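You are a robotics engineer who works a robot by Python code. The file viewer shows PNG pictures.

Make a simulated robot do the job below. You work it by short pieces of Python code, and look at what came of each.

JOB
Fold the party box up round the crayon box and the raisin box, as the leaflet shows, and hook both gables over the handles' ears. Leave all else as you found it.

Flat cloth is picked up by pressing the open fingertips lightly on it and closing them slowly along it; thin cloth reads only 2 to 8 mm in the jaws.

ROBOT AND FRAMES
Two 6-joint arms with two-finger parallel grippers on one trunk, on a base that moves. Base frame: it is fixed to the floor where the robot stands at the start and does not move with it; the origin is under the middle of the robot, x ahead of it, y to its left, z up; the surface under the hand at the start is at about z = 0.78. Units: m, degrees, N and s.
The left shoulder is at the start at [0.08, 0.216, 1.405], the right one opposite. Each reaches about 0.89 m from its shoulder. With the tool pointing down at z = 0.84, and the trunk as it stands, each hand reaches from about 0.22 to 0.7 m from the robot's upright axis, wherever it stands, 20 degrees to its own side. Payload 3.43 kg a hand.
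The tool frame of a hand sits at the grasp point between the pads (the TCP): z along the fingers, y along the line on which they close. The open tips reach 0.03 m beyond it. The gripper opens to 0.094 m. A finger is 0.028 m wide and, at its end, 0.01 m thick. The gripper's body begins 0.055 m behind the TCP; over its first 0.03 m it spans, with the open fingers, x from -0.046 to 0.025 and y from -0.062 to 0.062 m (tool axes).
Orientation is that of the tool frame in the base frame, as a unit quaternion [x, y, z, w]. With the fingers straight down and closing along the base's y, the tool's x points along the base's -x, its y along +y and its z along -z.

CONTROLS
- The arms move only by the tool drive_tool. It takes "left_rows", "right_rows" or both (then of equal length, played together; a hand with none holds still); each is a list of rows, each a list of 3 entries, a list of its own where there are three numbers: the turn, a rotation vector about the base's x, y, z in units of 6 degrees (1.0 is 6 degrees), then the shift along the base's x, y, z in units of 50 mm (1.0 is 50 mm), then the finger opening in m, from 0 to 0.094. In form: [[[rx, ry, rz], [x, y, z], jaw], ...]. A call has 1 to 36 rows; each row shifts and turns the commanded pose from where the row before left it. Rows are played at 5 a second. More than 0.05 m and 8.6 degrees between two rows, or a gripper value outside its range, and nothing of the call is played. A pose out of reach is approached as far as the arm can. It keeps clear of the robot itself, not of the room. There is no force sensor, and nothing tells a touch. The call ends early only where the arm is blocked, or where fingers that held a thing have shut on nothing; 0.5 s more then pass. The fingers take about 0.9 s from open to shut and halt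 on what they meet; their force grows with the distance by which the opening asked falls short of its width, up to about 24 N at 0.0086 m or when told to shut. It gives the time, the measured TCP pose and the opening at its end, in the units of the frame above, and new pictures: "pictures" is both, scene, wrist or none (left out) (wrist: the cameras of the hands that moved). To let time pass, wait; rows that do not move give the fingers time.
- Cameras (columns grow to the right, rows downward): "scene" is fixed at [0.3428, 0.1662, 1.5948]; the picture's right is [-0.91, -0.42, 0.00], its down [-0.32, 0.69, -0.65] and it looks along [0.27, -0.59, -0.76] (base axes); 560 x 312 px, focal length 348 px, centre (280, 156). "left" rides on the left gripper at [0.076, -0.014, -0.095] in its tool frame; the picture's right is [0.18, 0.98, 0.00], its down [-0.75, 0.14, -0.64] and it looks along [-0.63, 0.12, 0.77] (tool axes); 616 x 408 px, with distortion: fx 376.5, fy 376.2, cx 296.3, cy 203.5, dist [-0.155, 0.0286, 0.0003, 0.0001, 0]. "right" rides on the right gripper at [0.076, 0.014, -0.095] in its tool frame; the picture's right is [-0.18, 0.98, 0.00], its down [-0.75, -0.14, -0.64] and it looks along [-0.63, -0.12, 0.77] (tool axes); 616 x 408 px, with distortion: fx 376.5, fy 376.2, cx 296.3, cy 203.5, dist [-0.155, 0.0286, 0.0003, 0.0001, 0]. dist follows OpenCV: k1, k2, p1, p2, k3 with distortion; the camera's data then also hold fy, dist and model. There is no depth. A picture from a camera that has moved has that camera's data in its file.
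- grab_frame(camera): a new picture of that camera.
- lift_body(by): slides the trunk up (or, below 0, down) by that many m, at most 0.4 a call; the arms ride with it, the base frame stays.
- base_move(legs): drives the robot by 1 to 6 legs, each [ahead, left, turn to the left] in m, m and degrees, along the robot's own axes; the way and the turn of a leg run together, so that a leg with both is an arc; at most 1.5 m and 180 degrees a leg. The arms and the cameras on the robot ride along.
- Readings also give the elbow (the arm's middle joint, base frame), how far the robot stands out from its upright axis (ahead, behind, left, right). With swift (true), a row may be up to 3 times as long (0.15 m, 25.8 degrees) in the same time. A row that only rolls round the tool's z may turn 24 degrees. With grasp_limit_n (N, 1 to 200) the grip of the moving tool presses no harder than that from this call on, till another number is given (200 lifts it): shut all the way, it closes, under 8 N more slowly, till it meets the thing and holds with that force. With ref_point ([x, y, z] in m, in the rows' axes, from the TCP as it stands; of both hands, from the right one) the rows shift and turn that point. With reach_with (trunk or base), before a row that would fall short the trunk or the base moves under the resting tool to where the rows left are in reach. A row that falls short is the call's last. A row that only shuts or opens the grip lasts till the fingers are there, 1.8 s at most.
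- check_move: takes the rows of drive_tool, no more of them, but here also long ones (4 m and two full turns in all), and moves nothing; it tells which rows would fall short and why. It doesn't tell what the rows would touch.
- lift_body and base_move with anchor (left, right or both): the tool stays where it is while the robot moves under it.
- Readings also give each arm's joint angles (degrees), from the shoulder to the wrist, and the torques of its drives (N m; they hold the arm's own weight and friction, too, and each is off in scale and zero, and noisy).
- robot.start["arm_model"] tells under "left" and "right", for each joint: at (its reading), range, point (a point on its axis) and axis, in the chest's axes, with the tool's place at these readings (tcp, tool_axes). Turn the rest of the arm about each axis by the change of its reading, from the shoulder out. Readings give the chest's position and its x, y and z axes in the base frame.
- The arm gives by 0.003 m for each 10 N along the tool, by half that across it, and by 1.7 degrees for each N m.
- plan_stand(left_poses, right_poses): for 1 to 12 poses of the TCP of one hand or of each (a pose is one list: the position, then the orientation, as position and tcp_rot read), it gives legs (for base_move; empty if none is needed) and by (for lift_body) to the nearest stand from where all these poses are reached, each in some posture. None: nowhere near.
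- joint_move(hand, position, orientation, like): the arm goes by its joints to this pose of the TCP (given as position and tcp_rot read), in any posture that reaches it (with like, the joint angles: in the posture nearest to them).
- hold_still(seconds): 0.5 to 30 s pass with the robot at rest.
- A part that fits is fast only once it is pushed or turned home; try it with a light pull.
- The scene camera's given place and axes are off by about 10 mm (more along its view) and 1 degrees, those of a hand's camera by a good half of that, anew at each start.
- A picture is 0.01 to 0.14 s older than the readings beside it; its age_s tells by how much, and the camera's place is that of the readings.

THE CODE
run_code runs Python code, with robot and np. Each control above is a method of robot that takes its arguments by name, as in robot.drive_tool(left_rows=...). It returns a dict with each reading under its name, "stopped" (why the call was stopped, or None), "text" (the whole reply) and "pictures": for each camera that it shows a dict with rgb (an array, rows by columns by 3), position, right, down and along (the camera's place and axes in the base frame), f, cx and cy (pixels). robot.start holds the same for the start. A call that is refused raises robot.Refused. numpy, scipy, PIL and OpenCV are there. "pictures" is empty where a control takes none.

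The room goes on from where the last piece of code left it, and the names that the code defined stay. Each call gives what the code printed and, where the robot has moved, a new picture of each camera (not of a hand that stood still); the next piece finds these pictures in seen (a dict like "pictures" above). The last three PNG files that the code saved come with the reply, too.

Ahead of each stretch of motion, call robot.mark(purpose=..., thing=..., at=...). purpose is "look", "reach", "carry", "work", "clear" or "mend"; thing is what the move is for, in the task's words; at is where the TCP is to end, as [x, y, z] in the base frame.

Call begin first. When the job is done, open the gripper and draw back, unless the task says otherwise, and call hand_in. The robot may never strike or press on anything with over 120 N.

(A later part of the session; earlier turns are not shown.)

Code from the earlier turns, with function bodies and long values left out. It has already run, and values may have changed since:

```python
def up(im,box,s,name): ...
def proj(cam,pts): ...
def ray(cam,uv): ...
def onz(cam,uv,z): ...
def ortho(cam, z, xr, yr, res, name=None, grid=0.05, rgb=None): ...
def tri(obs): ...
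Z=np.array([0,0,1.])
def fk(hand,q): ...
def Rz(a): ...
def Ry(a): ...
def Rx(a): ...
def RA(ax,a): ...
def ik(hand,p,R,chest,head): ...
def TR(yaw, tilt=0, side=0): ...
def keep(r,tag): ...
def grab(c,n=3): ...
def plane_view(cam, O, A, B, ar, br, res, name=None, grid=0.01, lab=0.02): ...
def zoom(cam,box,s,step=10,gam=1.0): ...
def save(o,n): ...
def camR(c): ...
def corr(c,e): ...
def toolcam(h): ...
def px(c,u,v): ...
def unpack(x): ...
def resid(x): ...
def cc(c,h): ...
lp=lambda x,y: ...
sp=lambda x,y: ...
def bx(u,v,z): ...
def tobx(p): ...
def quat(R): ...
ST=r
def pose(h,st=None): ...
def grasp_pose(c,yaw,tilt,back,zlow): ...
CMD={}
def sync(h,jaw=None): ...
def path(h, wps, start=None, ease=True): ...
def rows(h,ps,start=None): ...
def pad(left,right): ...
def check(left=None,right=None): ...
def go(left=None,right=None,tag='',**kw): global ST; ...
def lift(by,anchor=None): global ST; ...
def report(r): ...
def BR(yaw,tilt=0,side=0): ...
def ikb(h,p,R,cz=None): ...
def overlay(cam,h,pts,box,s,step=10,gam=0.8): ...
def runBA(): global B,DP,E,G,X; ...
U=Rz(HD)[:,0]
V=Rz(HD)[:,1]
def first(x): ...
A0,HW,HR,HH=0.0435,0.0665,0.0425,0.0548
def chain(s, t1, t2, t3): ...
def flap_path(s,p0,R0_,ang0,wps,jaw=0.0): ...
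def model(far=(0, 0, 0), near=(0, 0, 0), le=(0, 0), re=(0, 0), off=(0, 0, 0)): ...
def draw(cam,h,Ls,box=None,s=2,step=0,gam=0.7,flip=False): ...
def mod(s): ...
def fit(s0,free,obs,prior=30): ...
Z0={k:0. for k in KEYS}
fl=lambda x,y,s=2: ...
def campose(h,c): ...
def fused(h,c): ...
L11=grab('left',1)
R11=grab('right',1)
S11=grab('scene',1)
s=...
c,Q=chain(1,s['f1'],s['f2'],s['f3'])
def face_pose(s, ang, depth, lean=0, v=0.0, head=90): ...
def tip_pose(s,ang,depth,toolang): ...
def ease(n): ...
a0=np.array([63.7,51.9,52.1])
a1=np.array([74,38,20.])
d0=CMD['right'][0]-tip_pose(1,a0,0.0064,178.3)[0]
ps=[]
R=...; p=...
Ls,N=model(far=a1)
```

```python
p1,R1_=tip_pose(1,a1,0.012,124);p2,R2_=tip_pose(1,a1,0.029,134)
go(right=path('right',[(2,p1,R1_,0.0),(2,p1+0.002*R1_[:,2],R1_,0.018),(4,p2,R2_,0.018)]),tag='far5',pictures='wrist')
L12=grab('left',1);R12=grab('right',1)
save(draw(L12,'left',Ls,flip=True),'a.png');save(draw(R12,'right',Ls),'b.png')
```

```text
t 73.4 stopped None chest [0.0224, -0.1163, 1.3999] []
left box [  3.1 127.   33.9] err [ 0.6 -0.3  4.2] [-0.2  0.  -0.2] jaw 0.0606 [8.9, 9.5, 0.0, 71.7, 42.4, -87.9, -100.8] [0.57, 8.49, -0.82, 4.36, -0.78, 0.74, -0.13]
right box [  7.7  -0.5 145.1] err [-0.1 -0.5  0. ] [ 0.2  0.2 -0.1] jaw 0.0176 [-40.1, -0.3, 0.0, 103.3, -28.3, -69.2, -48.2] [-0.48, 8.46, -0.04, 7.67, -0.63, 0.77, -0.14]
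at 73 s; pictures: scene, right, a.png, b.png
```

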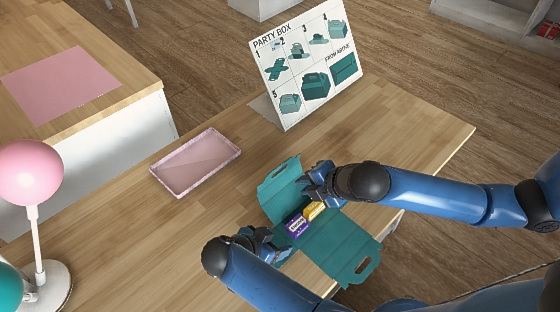

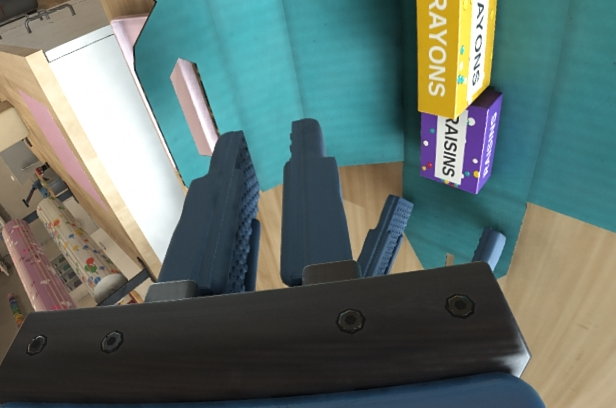

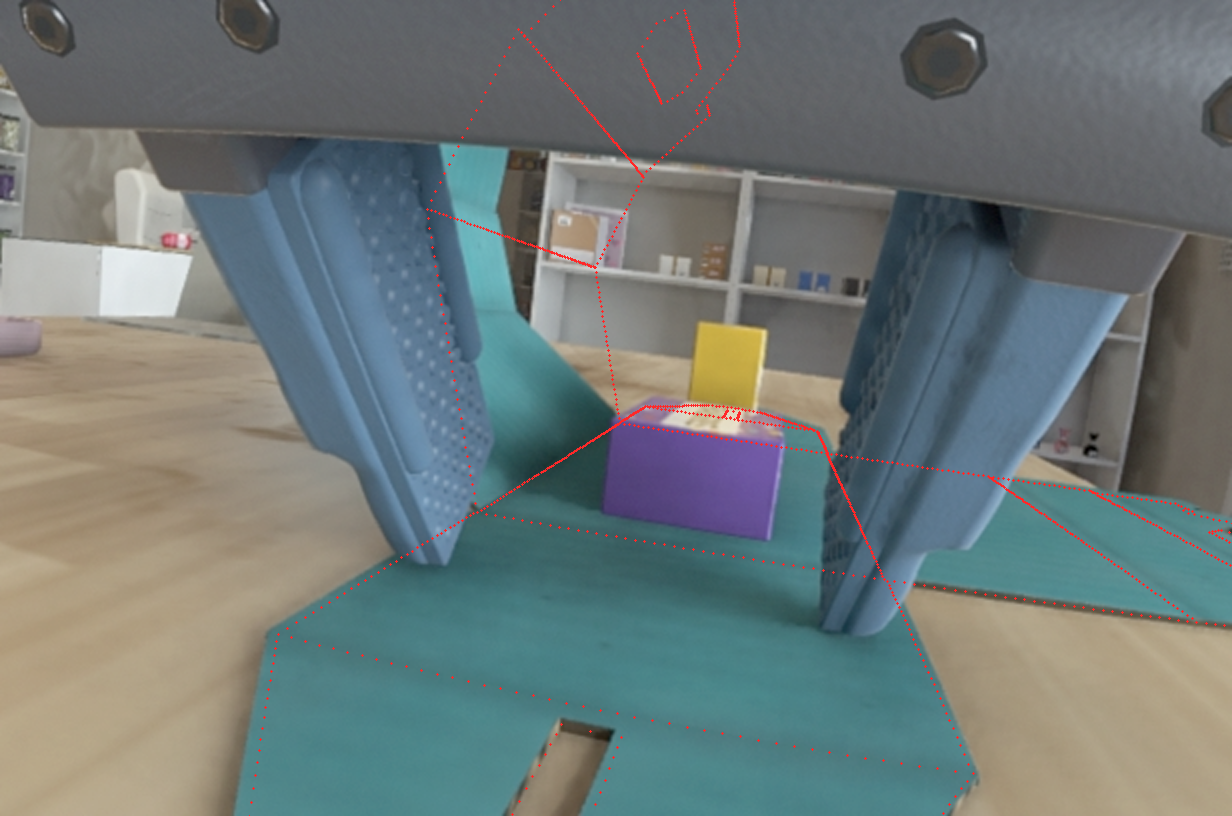

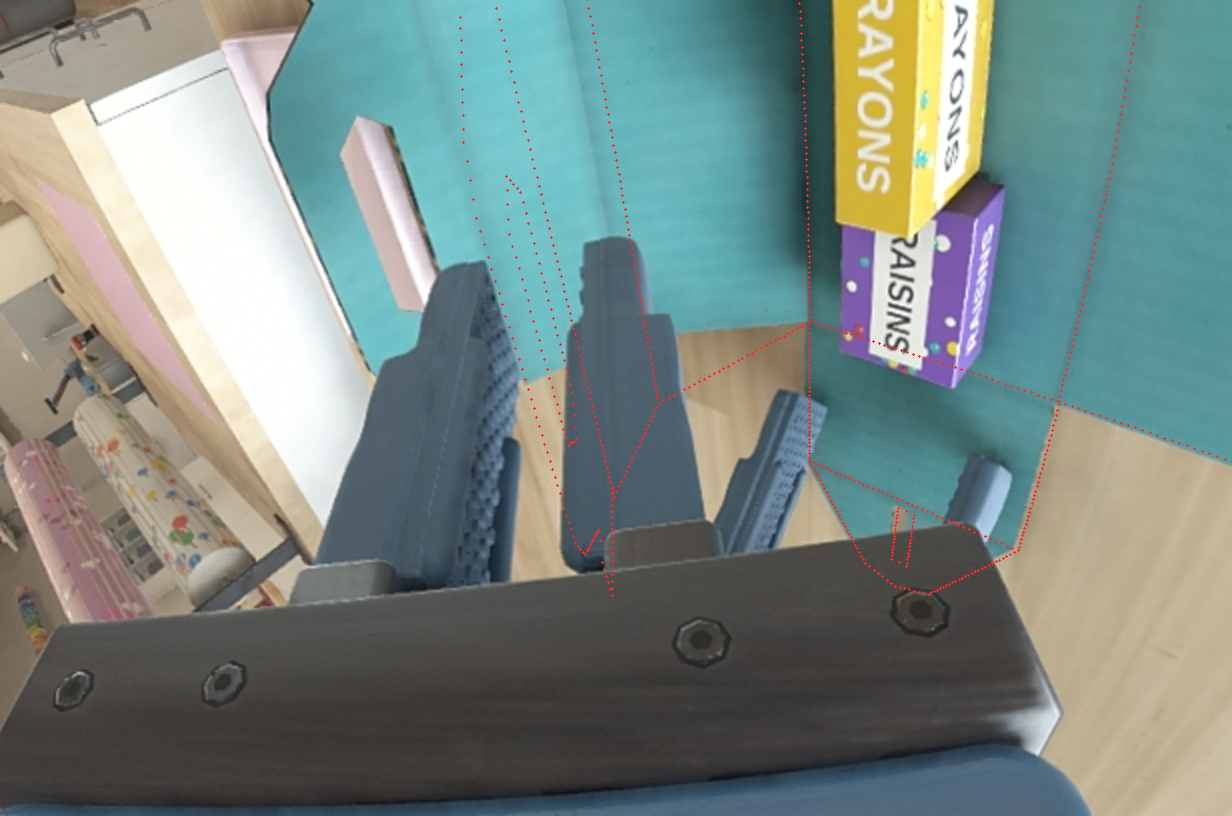

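```python
L12=grab('left',1);R12=grab('right',1);S12=grab('scene',1)
s=fit(dict(Z0,f1=40,f2=35,f3=10),['f1','f2','f3'],[(L12,'left','kfr',fl(516,313)),(L12,'left','rfr',fl(498,213)),(R12,'right','efl',(262,191))][:2],prior=300)
Ls,N=mod(s)
save(draw(L12,'left',Ls,(330,220,430,350),7,10),'a.png');save(draw(R12,'right',Ls),'b.png');save(draw(S12,'scene',Ls,(230,140,400,290),7,10),'c.png')
```

```text
{'f1': 39.1, 'f2': 33.9, 'f3': 10.0, 'n1': 0.0, 'n2': 0.0, 'n3': 0.0, 'l1': 0.0, 'l2': 0.0, 'r1': 0.0, 'r2': 0.0, 'du': 0.0, 'dv': 0.0, 'yaw': 0.0} [ 0.4  0.9 -0.1 -0.6]
at 73 s; pictures: a.png, b.png, c.png
```

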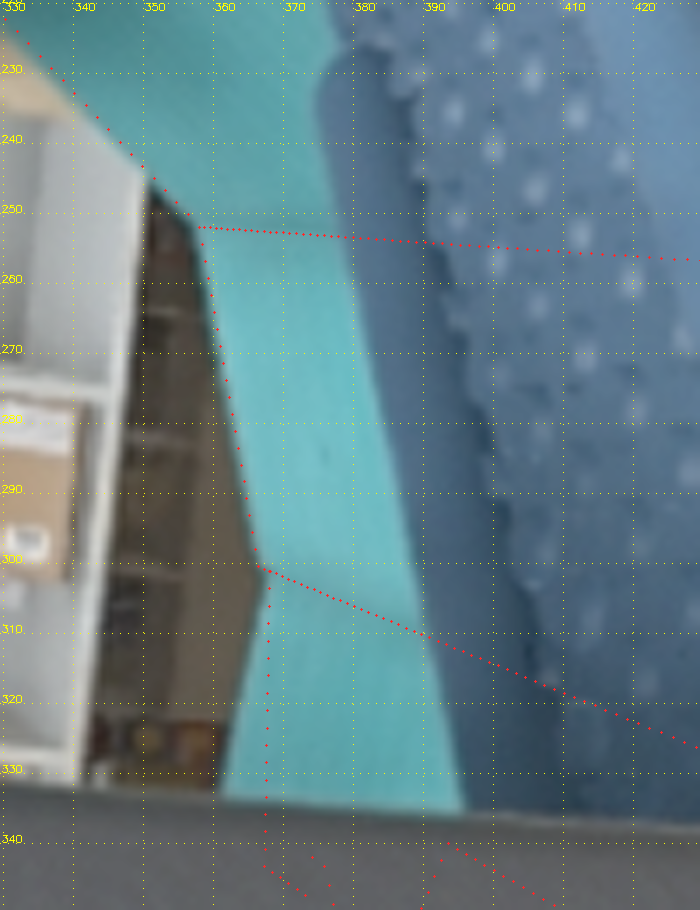

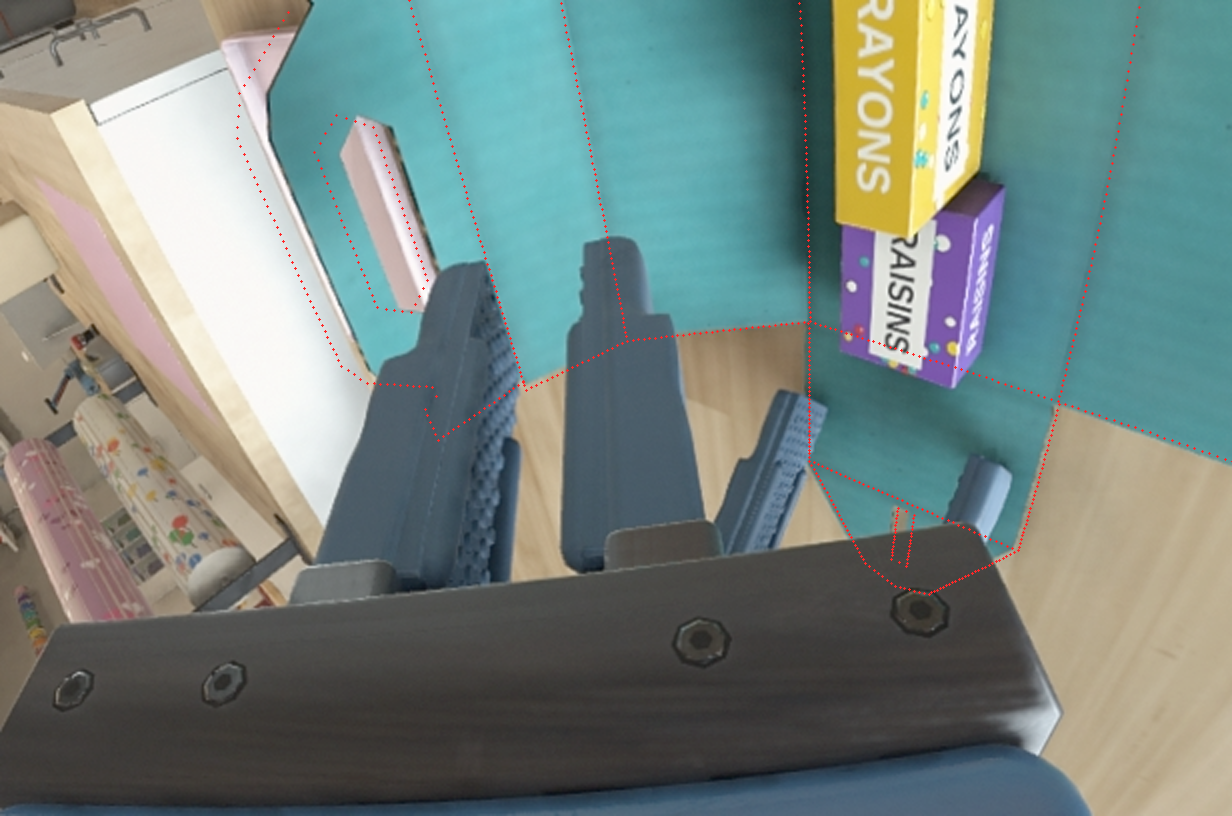

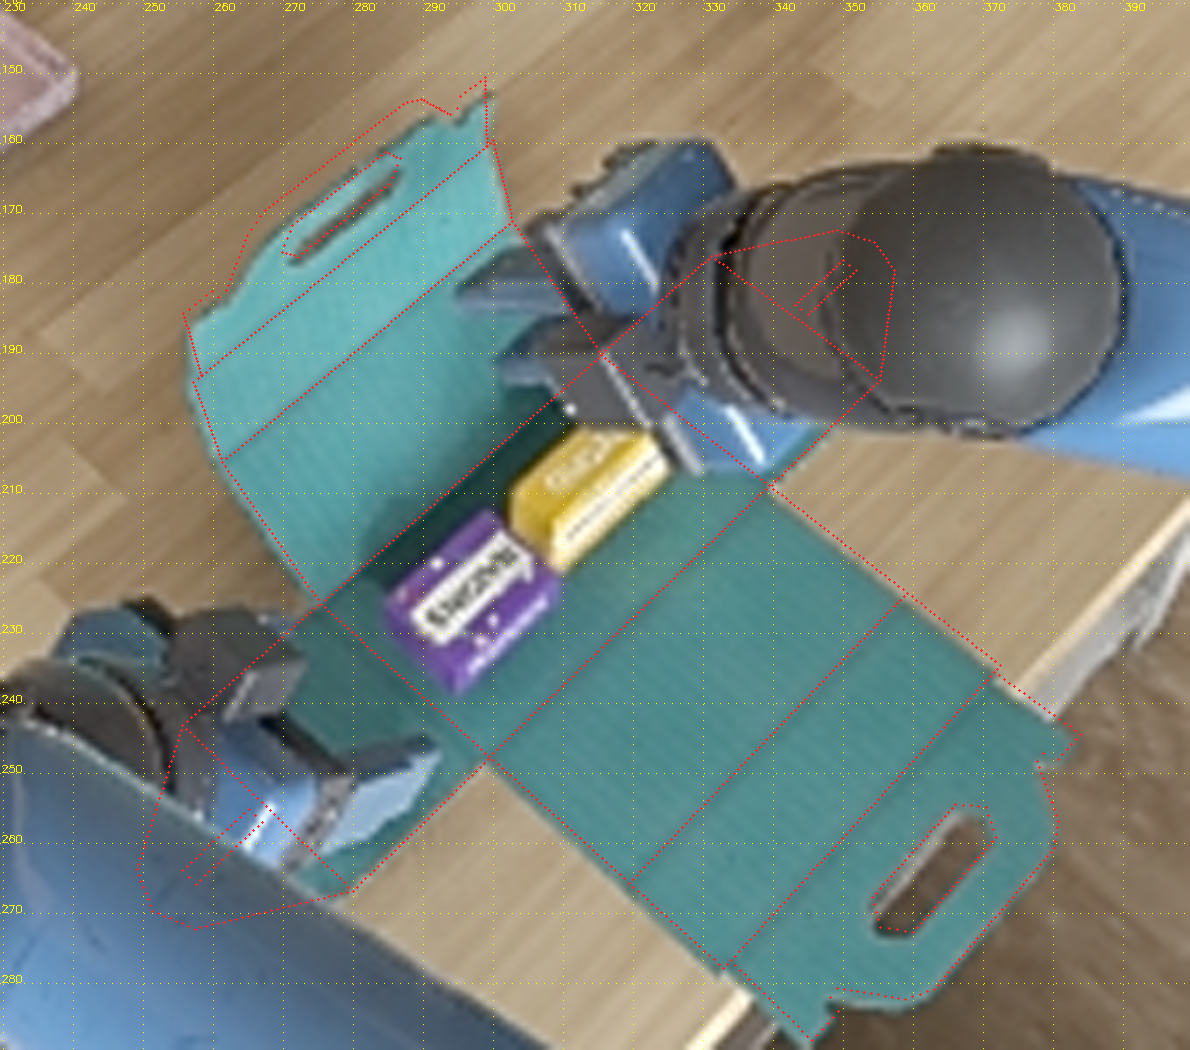

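```python
af=(39.1,33.9,26)
pg,Rg=face_pose(1,af,0.030);ph,Rh=tip_pose(1,af,-0.010,104)
pm,Rm=bx(0.045,0,0.178),RA(V,-25)@BR(90)
ps=path('right',[(5,pm,Rm,0.03),(4,ph,Rh,0.03),(5,pg,Rg,0.03)])
check(right=ps)
robot.mark(purpose='reach',thing="party box's far handle",at=pg.tolist())
go(right=ps,tag='far6',pictures='wrist');
```

```text
right_rows 14 max deg 5.0 mm 14
every row is in reach
t 76.7 stopped None chest [0.0226, -0.1163, 1.3999] []
left box [  3.1 127.   33.9] err [ 0.6 -0.3  4.2] [-0.3  0.1 -0.2] jaw 0.0606 [8.9, 9.5, 0.0, 71.7, 42.5, -88.0, -100.8] [0.84, 8.6, -0.95, 3.75, -0.85, 0.81, -0.2]
right box [ 99.6  -1.3 136.1] err [ 0.6 -1.3 -1.6] [ 0.1  0.2 -0. ] jaw 0.0297 [-25.9, 28.3, 0.0, 72.0, -3.8, -92.4, -65.0] [-0.32, 17.25, -0.27, 7.63, -0.16, 0.31, -0.11]
at 77 s; pictures: scene, right
```

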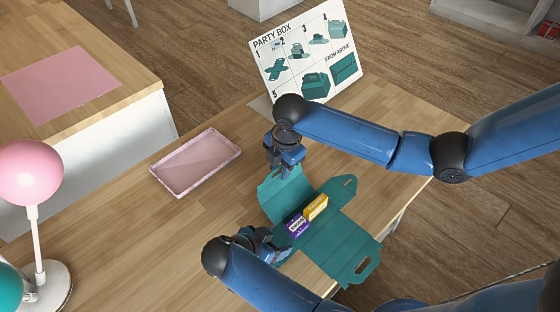

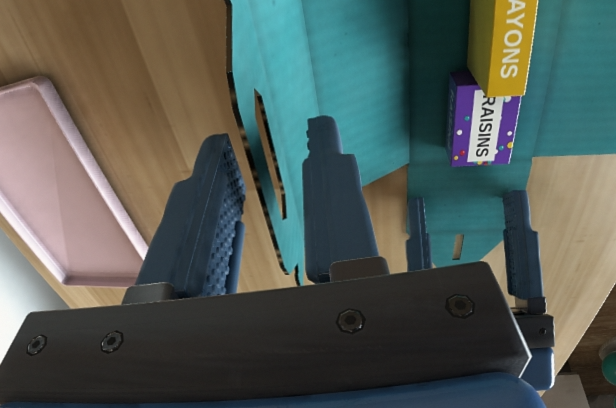

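```python
r=go(right=[(pg,Rg,0.0)],tag='far7',pictures='none',grasp_limit_n=22)
robot.mark(purpose='work',thing="party box's far wall, roof and handle",at=bx(0,0,0.122).tolist())
ps=flap_path(1,pg,Rg,af,[(0,af),(6,(78,45,-28)),(7,(119,55,-84))])
check(right=ps)
go(right=ps,tag='far8',pictures='wrist')
Ls,N=model(far=(119,55,-84))
save(draw(grab('left',1),'left',Ls,flip=True),'a.png');save(draw(ST['pictures']['right'],'right',Ls),'b.png')
```

```text
t 77.4 stopped None chest [0.0225, -0.1163, 1.3999] []
left box [  3.1 127.   33.9] err [ 0.6 -0.3  4.2] [-0.2  0.  -0.2] jaw 0.0606 [8.9, 9.5, 0.0, 71.7, 42.4, -87.9, -100.8] [0.65, 8.62, -0.84, 4.45, -0.78, 0.81, -0.14]
right box [ 99.1  -0.5 136.2] err [ 0.2 -0.5 -1.5] [-0.1  0.3 -0.2] jaw 0.0056 [-25.9, 28.4, 0.0, 71.9, -3.9, -92.3, -64.9] [-0.79, 17.05, 0.06, 7.5, -0.02, 0.15, -0.26]
right_rows 13 max deg 0.9 mm 16
every row is in reach
t 80.3 stopped None chest [0.0223, -0.1157, 1.3999] []
left box [  3.1 127.   33.9] err [ 0.6 -0.3  4.2] [-0.3  0.1 -0.2] jaw 0.0606 [8.9, 9.5, 0.0, 71.6, 42.5, -87.9, -100.8] [0.76, 8.24, -0.72, 3.96, -0.88, 0.65, -0.17]
right box [-32.9   0.9 118.9] err [-1.9  0.9  0.5] [ 0.1 -0.1 -0.1] jaw 0.0055 [-31.5, 13.4, 0.0, 91.9, 0.2, -105.4, -58.8] [0.83, 11.41, -0.29, 5.31, -0.57, -0.34, -0.36]
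at 80 s; pictures: scene, right, a.png, b.png
```

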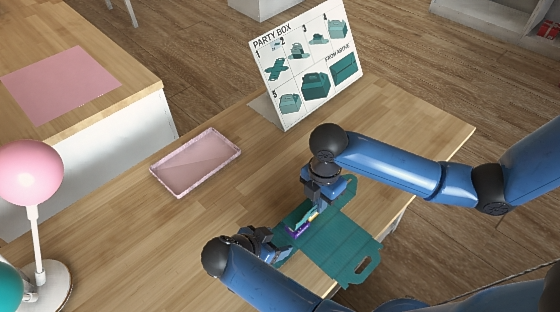

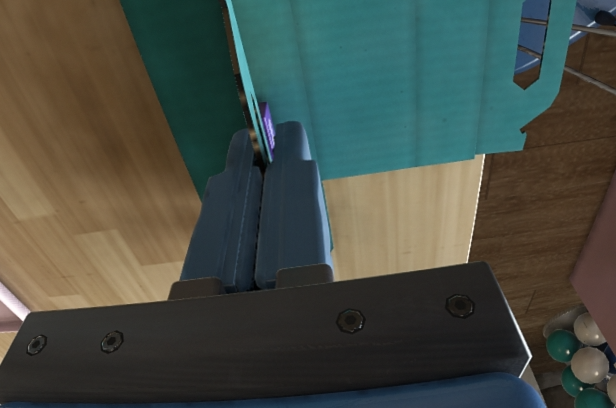

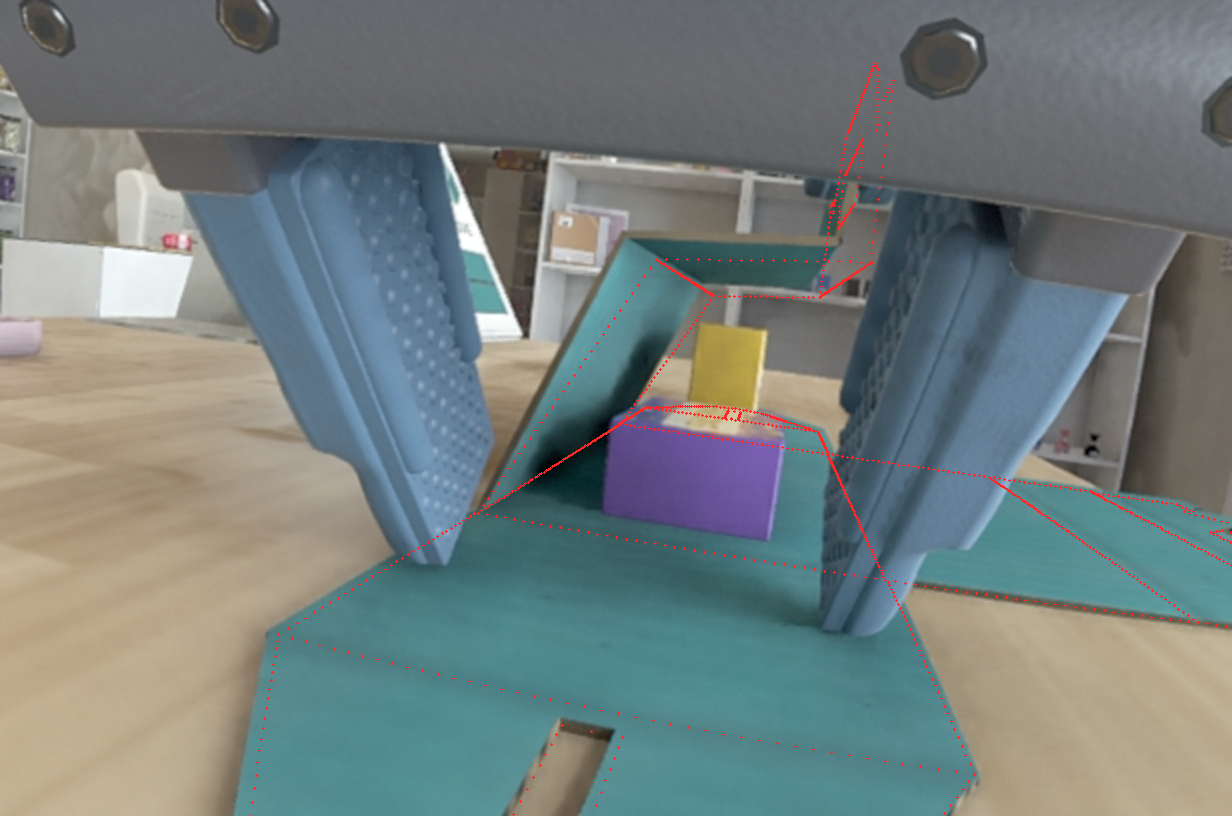

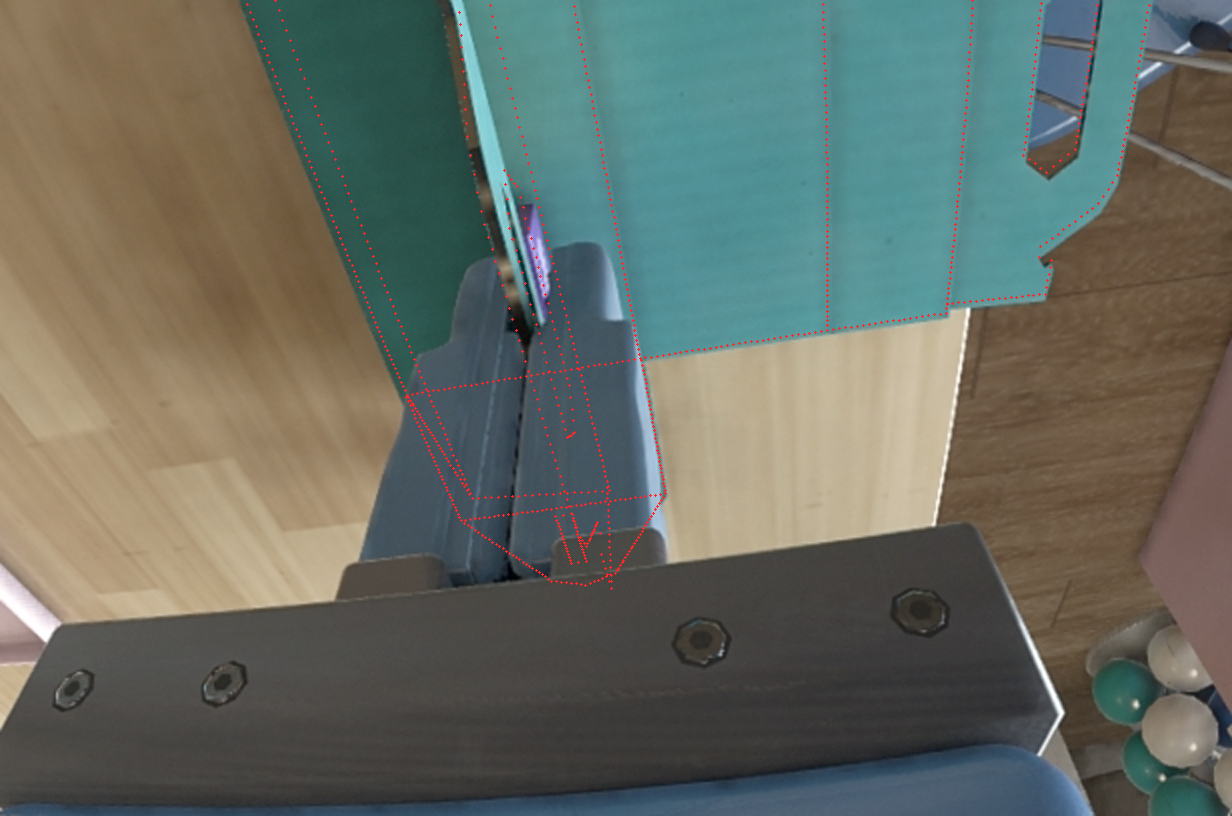

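```python
ps=flap_path(1,pg,Rg,af,[(0,(119,55,-84)),(5,(98,96,-108)),(5,(76,124,-126))])
check(right=ps)
go(right=ps,tag='far9',pictures='wrist')
Ls,N=model(far=(76,124,-126))
L13=grab('left',1)
save(draw(L13,'left',Ls,flip=True),'a.png')
if not ST['stopped']:
    ps=flap_path(1,pg,Rg,af,[(0,(76,124,-126)),(4,(76,84,-72))])
    go(right=ps,tag='far10',pictures='none')
    robot.mark(purpose='clear',thing="party box's far handle",at=ps[-1][0].tolist())
    go(right=[ps[-1][:2]+(0.06,)],tag='far11',pictures='wrist')
    L14=grab('left',1);R14=grab('right',1)
    Ls,N=model(far=(76,84,-72));save(draw(L14,'left',Ls,flip=True),'b.png')
```

```text
right_rows 10 max deg 3.1 mm 10
every row is in reach
t 82.7 stopped None chest [0.0224, -0.1159, 1.3999] []
left box [  3.1 127.   33.9] err [ 0.6 -0.3  4.2] [-0.4  0.1 -0.1] jaw 0.0606 [8.9, 9.5, 0.0, 71.7, 42.5, -87.9, -100.7] [0.49, 8.83, -0.93, 3.76, -0.93, 0.75, -0.22]
right box [ 35.7   0.6 104.1] err [1.  0.6 0.4] [ 0.   0.  -0.2] jaw 0.0056 [-24.7, 32.9, 0.0, 57.5, 6.9, -105.2, -64.5] [1.11, 15.43, -0.11, 5.43, -0.55, -0.38, -0.21]
t 83.7 stopped None chest [0.0225, -0.1158, 1.3999] []
left box [  3.1 127.   33.9] err [ 0.6 -0.3  4.2] [-0.4  0.1 -0.1] jaw 0.0606 [8.9, 9.5, 0.0, 71.7, 42.5, -87.9, -100.7] [1.15, 8.56, -0.76, 4.05, -0.91, 0.73, -0.2]
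right box [ 22.    0.5 134.3] err [ 0.4  0.5 -0.5] [ 0.2  0.3 -0.2] jaw 0.0056 [-27.8, 22.4, 0.0, 81.3, 1.1, -105.8, -62.1] [0.78, 13.96, 0.07, 6.33, -0.59, -0.31, -0.23]
t 84.8 stopped None chest [0.0225, -0.1163, 1.3999] []
left box [  3.1 127.   33.9] err [ 0.6 -0.3  4.2] [-0.2  0.1 -0.1] jaw 0.0606 [8.9, 9.4, 0.0, 71.8, 42.5, -87.9, -100.7] [0.64, 8.77, -0.68, 3.93, -0.74, 0.84, -0.19]
right box [ 21.8   0.2 133.1] err [ 0.2  0.2 -1.7] [ 0.1  0.4 -0.1] jaw 0.0603 [-27.8, 22.4, 0.0, 81.4, 1.0, -105.9, -62.3] [-0.87, 15.35, 0.14, 6.67, -0.02, -0.07, -0.07]
at 85 s; pictures: scene, right, a.png, b.png
```

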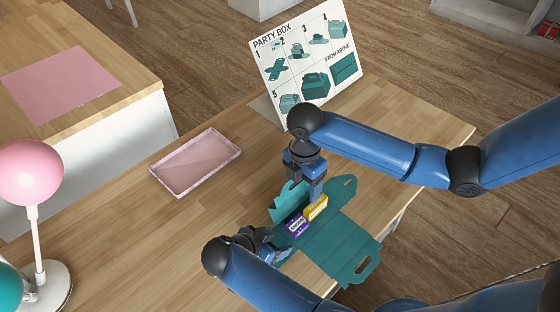

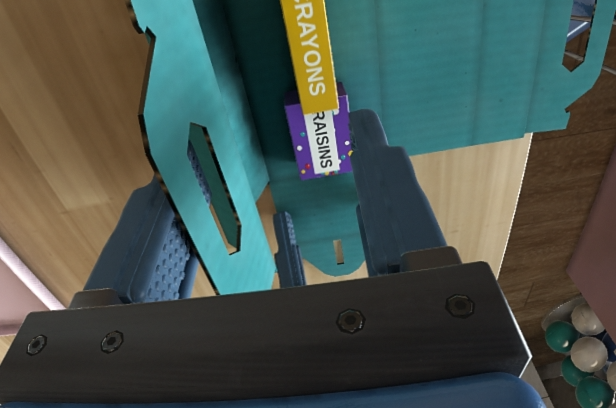

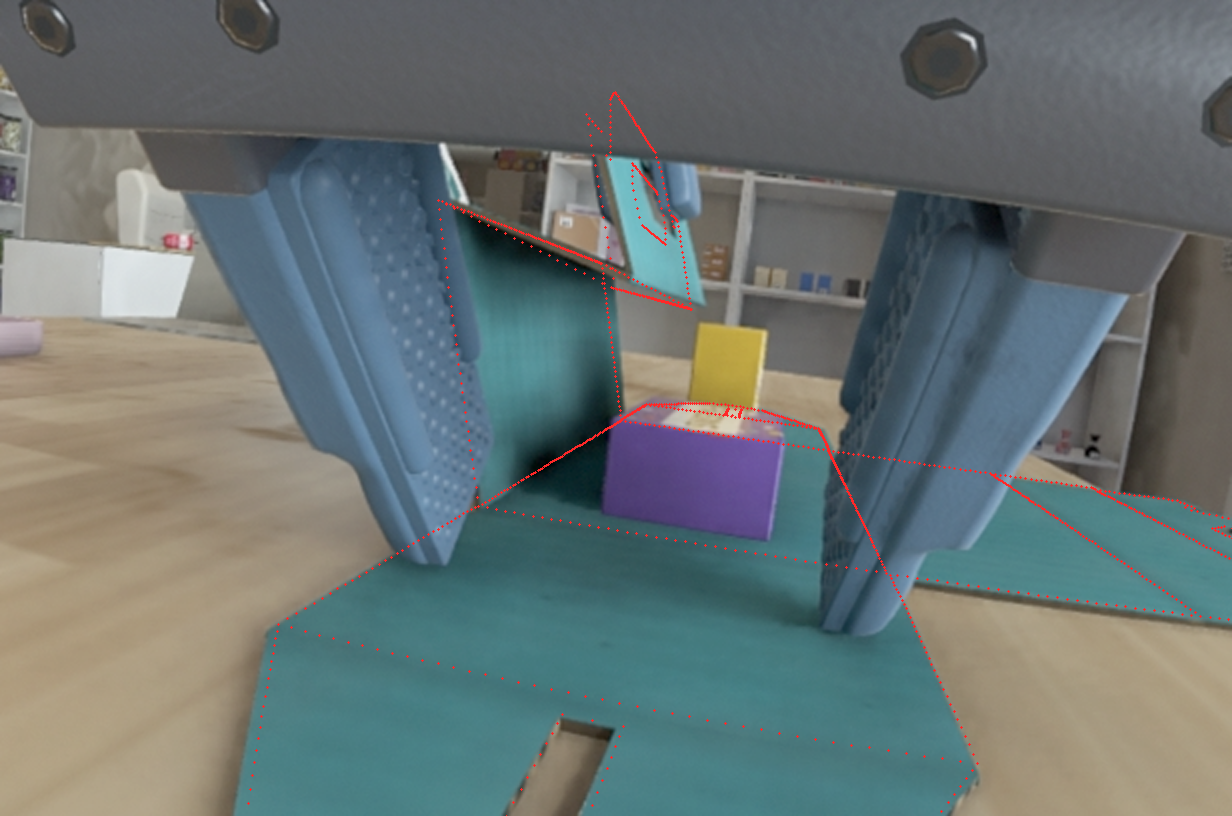

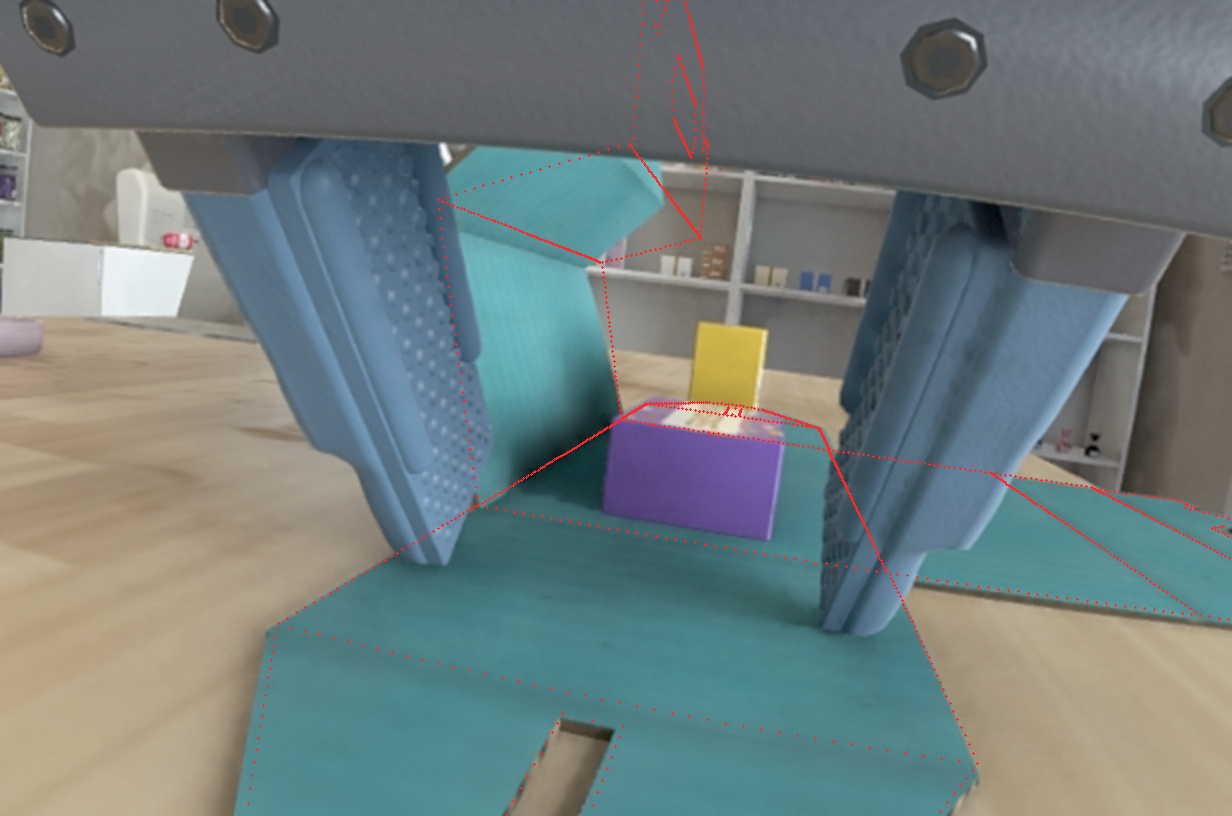

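```python
def near_pose(w,z,al,g,v=0.0):
    # near (lower) fingertip's inner edge at (w=-u, z); tool lined up with a near handle at angle al
    R=RA(V,al-90)@BR(90,0);return bx(-w,v,z)-R@np.array([0,g/2,0.03]),R,g
def near_on(ang,depth,al,g,gap=0.002):
    c,Q=chain(-1,*ang);T=c-Q@U*HH;R=RA(V,al-90)@BR(90,0)
    return T-R@np.array([0,g/2-gap,0.03-depth]),R,g
p0,R0_,_=CMD['right']
ps=path('right',[(4,p0+0.05*Z+0.008*U,R0_,0.075),(5,bx(-0.06,0,0.175),RA(V,-10)@BR(90),0.06),(10,)+near_pose(0.217,0.02,52,0.06),(3,)+near_pose(0.216,-0.012,52,0.06),(3,)+near_on((0,0,0),0.025,52,0.06,0.006)])
for q in ps[::3]: print(np.round(tobx(q[0]),3),first(ikb('right',q[0],q[1])))
check(right=ps)
```

```text
[0.023 0.    0.143] (([-28, 23, 0, 82, 1, -107, -63], True), 'elbow z 1.080')
[ 0.03  -0.     0.185] (([-27, 25, 0, 86, 1, -113, -63], True), 'elbow z 1.088')
[-0.017 -0.     0.181] (([-31, 16, 0, 100, -2, -112, -60], True), 'elbow z 1.062')
[-0.078 -0.     0.17 ] (([-39, 4, 0, 113, -8, -106, -55], True), 'elbow z 1.041')
[-0.137 -0.     0.141] (([-51, -9, 0, 119, -18, -94, -44], True), 'elbow z 1.036')
[-0.189  0.     0.101] (([-66, -17, 0, 116, -30, -84, -25], True), 'elbow z 1.043')
[-0.212  0.     0.062] (([-74, -19, 0, 108, -37, -79, -13], True), 'elbow z 1.045')
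[-0.211  0.     0.03 ] (([-73, -18, 0, 102, -38, -74, -10], True), 'elbow z 1.044')
[-0.191 -0.     0.02 ] (([-69, -17, 0, 99, -37, -70, -12], True), 'elbow z 1.042')
right_rows 25 max deg 3.7 mm 24
right hand would fall short: row 16, 17, 18, 19, 20 (row 16: the arm would meet the robot's body; short by 0.015 m and 2.0 degrees; no clear posture reaches the last pose from here; it does with the base 0.0 m ahead and 0.1 to the left; it does with the tool turned by [5.0, 14.0, 0.0] degrees about the base axes; with reach_with the robot looks for a place from which the rows are in reach)
at 85 s; pictures: scene
```

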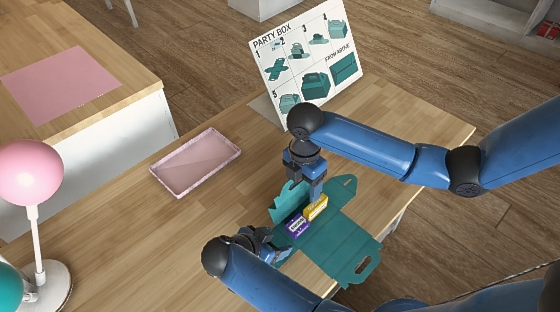

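```python
for al in(60,64):
    ps=path('right',[(4,p0+0.05*Z+0.008*U,R0_,0.075),(4,bx(-0.06,0,0.175),RA(V,-8)@BR(90),0.08),(8,)+near_pose(0.216,0.025,al,0.08),(3,)+near_pose(0.215,-0.014,al,0.08),(3,)+near_on((0,0,0),0.022,al-3,0.08,0.005)])
    check(right=ps)
    print(tobx(ps[-1][0]+ps[-1][1]@[0,-.04,.03]),tobx(ps[-1][0]+ps[-1][1]@[0,.04,.03]))
```

```text
right_rows 22 max deg 3.6 mm 30
right hand would fall short: row 15, 16 (row 15: the arm would meet the robot's body; short by 0.008 m and 1.0 degrees; no clear posture reaches the last pose from here; it does with the base 0.0 m ahead and 0.1 to the left; it does with the tool turned by [-5.0, 13.0, -6.0] degrees about the base axes; with reach_with the robot looks for a place from which the rows are in reach)
[-0.1324 -0.      0.0234] [-0.1995 -0.     -0.0202]
right_rows 22 max deg 3.3 mm 30
every row is in reach
[-0.131  -0.      0.0181] [-0.201  -0.     -0.0207]
at 85 s; pictures: scene
```

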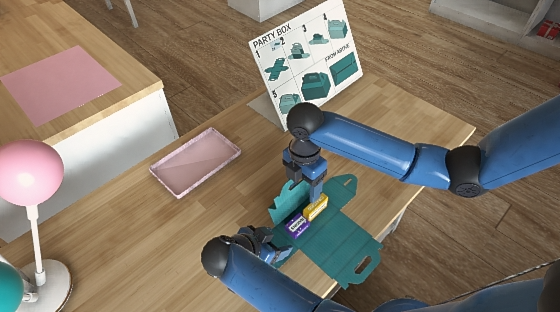

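```python
robot.mark(purpose='reach',thing="party box's near handle",at=ps[-1][0].tolist())
go(right=ps,tag='near1',pictures='wrist')
L15=grab('left',1);R15=grab('right',1);S15=grab('scene',1)
Ls,N=model(far=(58,60,-58));save(draw(L15,'left',Ls,flip=True),'a.png');save(draw(R15,'right',Ls),'b.png');save(draw(S15,'scene',Ls,(230,140,400,290),7,10),'c.png')
```

```text
t 89.8 stopped None chest [0.0224, -0.1163, 1.3999] []
left box [  3.2 127.1  33.9] err [ 0.7 -0.2  4.2] [-0.2  0.1 -0.1] jaw 0.0606 [8.9, 9.5, 0.0, 71.7, 42.5, -87.9, -100.7] [0.27, 8.56, -0.82, 4.31, -0.81, 0.7, -0.18]
right box [-180.5   -0.4   23.8] err [ 0.1 -0.4 -1.2] [ 0.2 -0.  -0.2] jaw 0.0803 [-61.0, -14.9, 0.0, 101.4, -26.0, -73.0, -24.6] [-0.06, 3.51, 0.33, 7.49, -0.53, 0.25, -0.22]
at 90 s; pictures: scene, right, a.png, b.png, c.png
```

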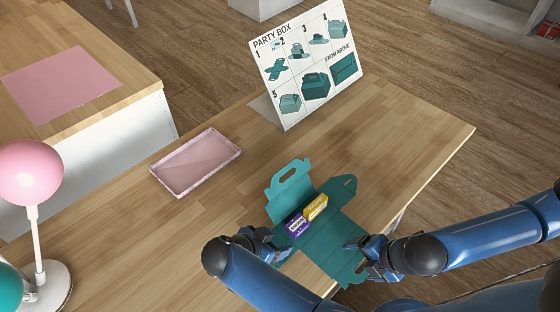

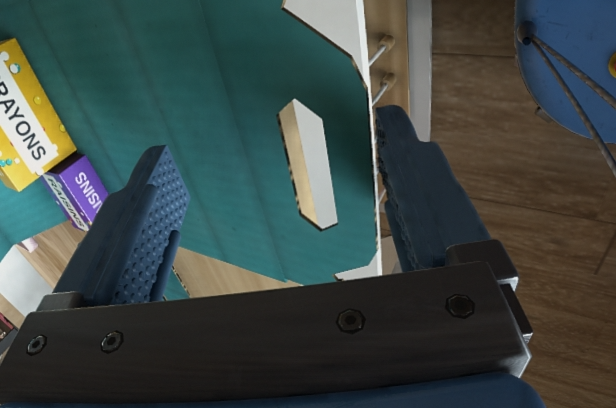

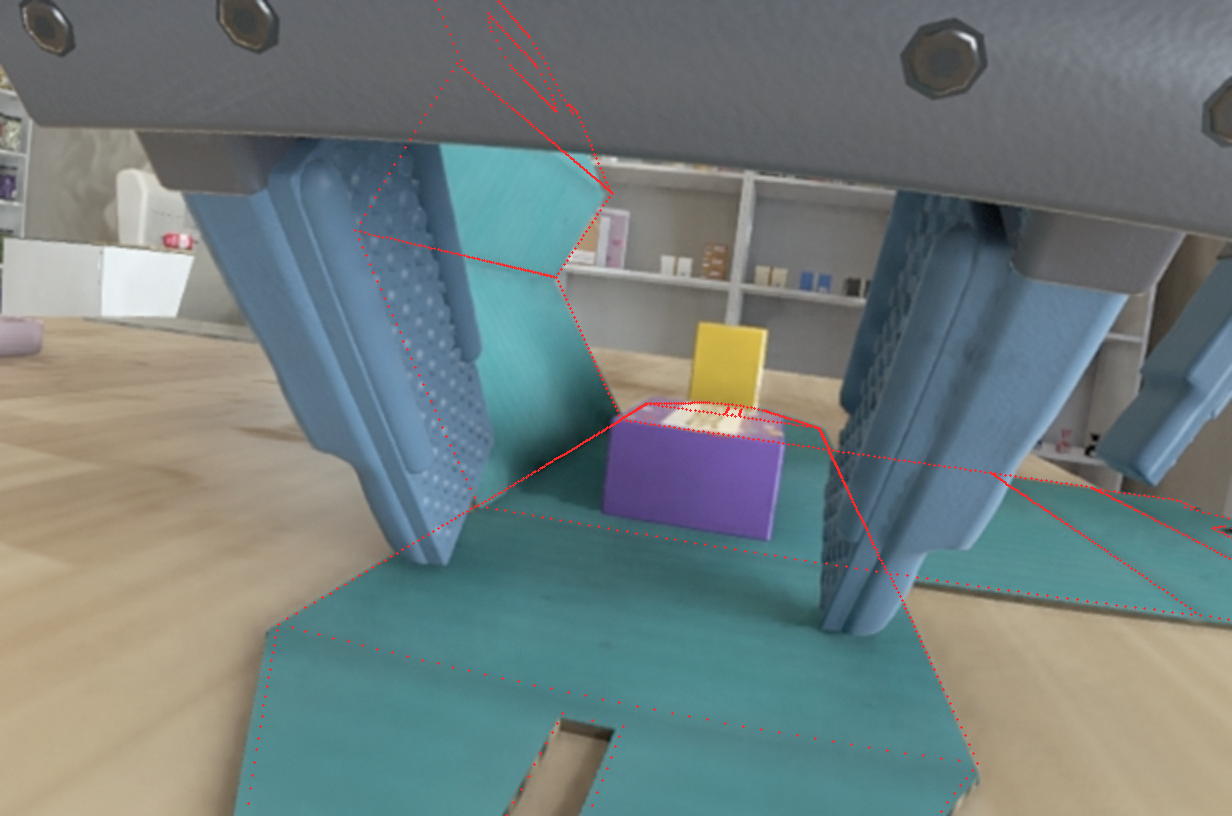

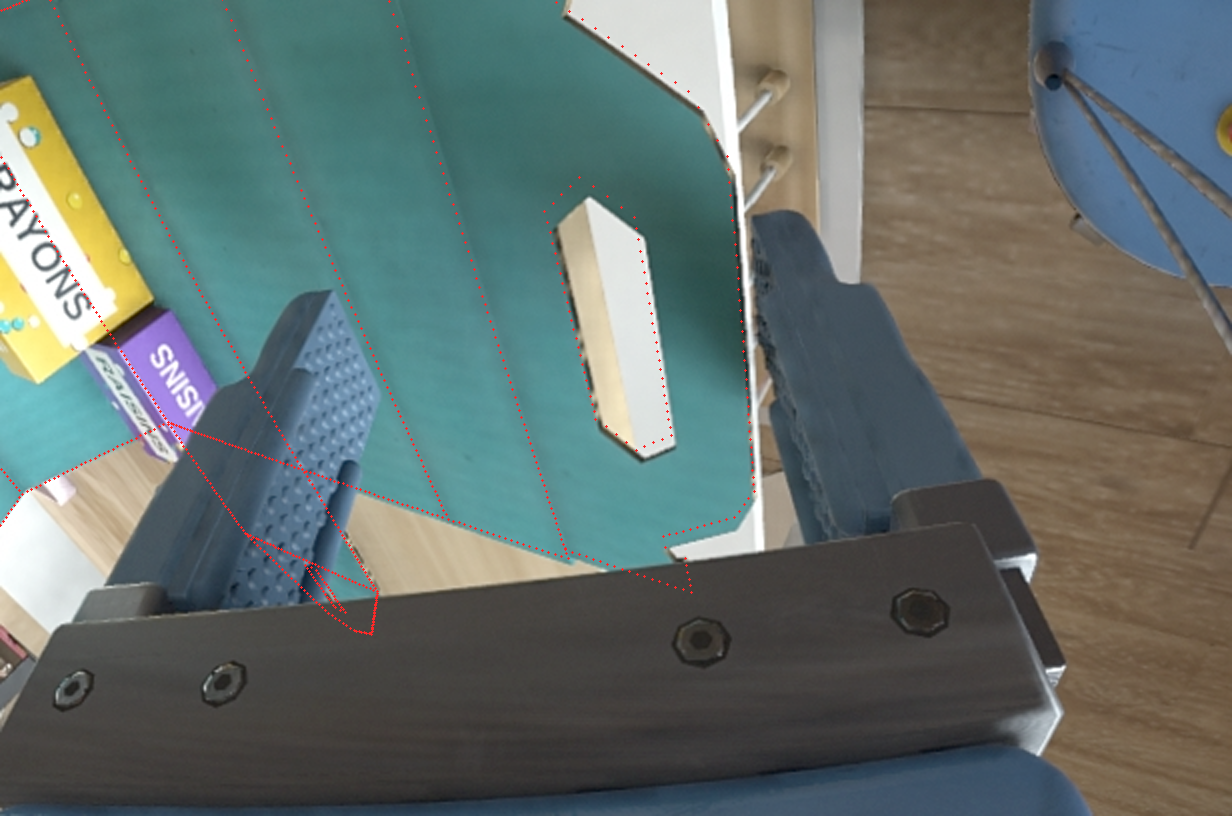

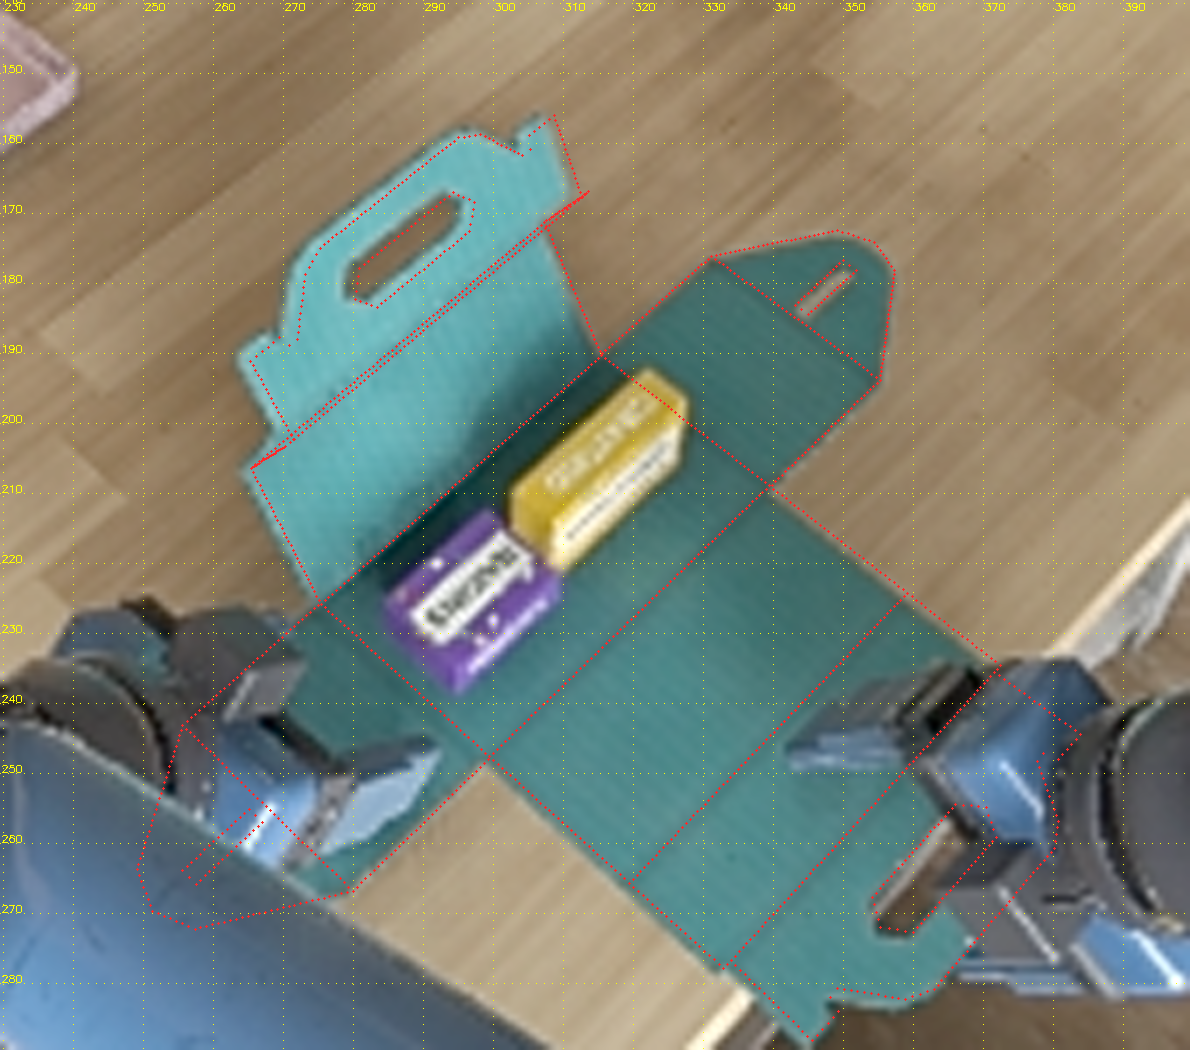

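```python
ps=path('right',[(2,)+near_on((1,2,3),0.022,60,0.08,0.001),(4,)+near_on((8,8,6),0.024,56,0.08,0.001),(4,)+near_on((17,12,7),0.027,55,0.08,0.002)])
check(right=ps)
robot.mark(purpose='work',thing="party box's near wall, roof and handle",at=bx(0,0,0.122).tolist())
go(right=ps,tag='near2',pictures='wrist')
R16=grab('right',1)
Ls,N=model(far=(58,60,-58),near=(17,12,7));save(draw(R16,'right',Ls),'b.png')
```

```text
right_rows 10 max deg 1.2 mm 10
every row is in reach
t 91.5 stopped None chest [0.0223, -0.1162, 1.3999] [('right hand out of reach, approached as far as the arm can', "row 6 (row 6: the arm would meet the robot's body; short by 0.003 m and 0.0 degrees)")]
left box [  3.3 127.1  33.9] err [ 0.8 -0.2  4.2] [-0.2 -0.   0.1] jaw 0.0606 [8.9, 9.4, 0.0, 71.8, 42.5, -87.8, -100.6] [0.37, 8.35, -0.86, 3.92, -0.74, 0.7, -0.25]
right box [-172.3   -0.1   65.5] err [-13.1  -0.1 -32. ] [ 0.6  1.2 -0.2] jaw 0.0806 [-62.4, -16.2, 0.0, 108.3, -30.0, -76.7, -24.8] [0.63, 3.29, -0.16, 7.52, -0.87, 0.27, -0.17]
at 91 s; pictures: scene, right, b.png
```

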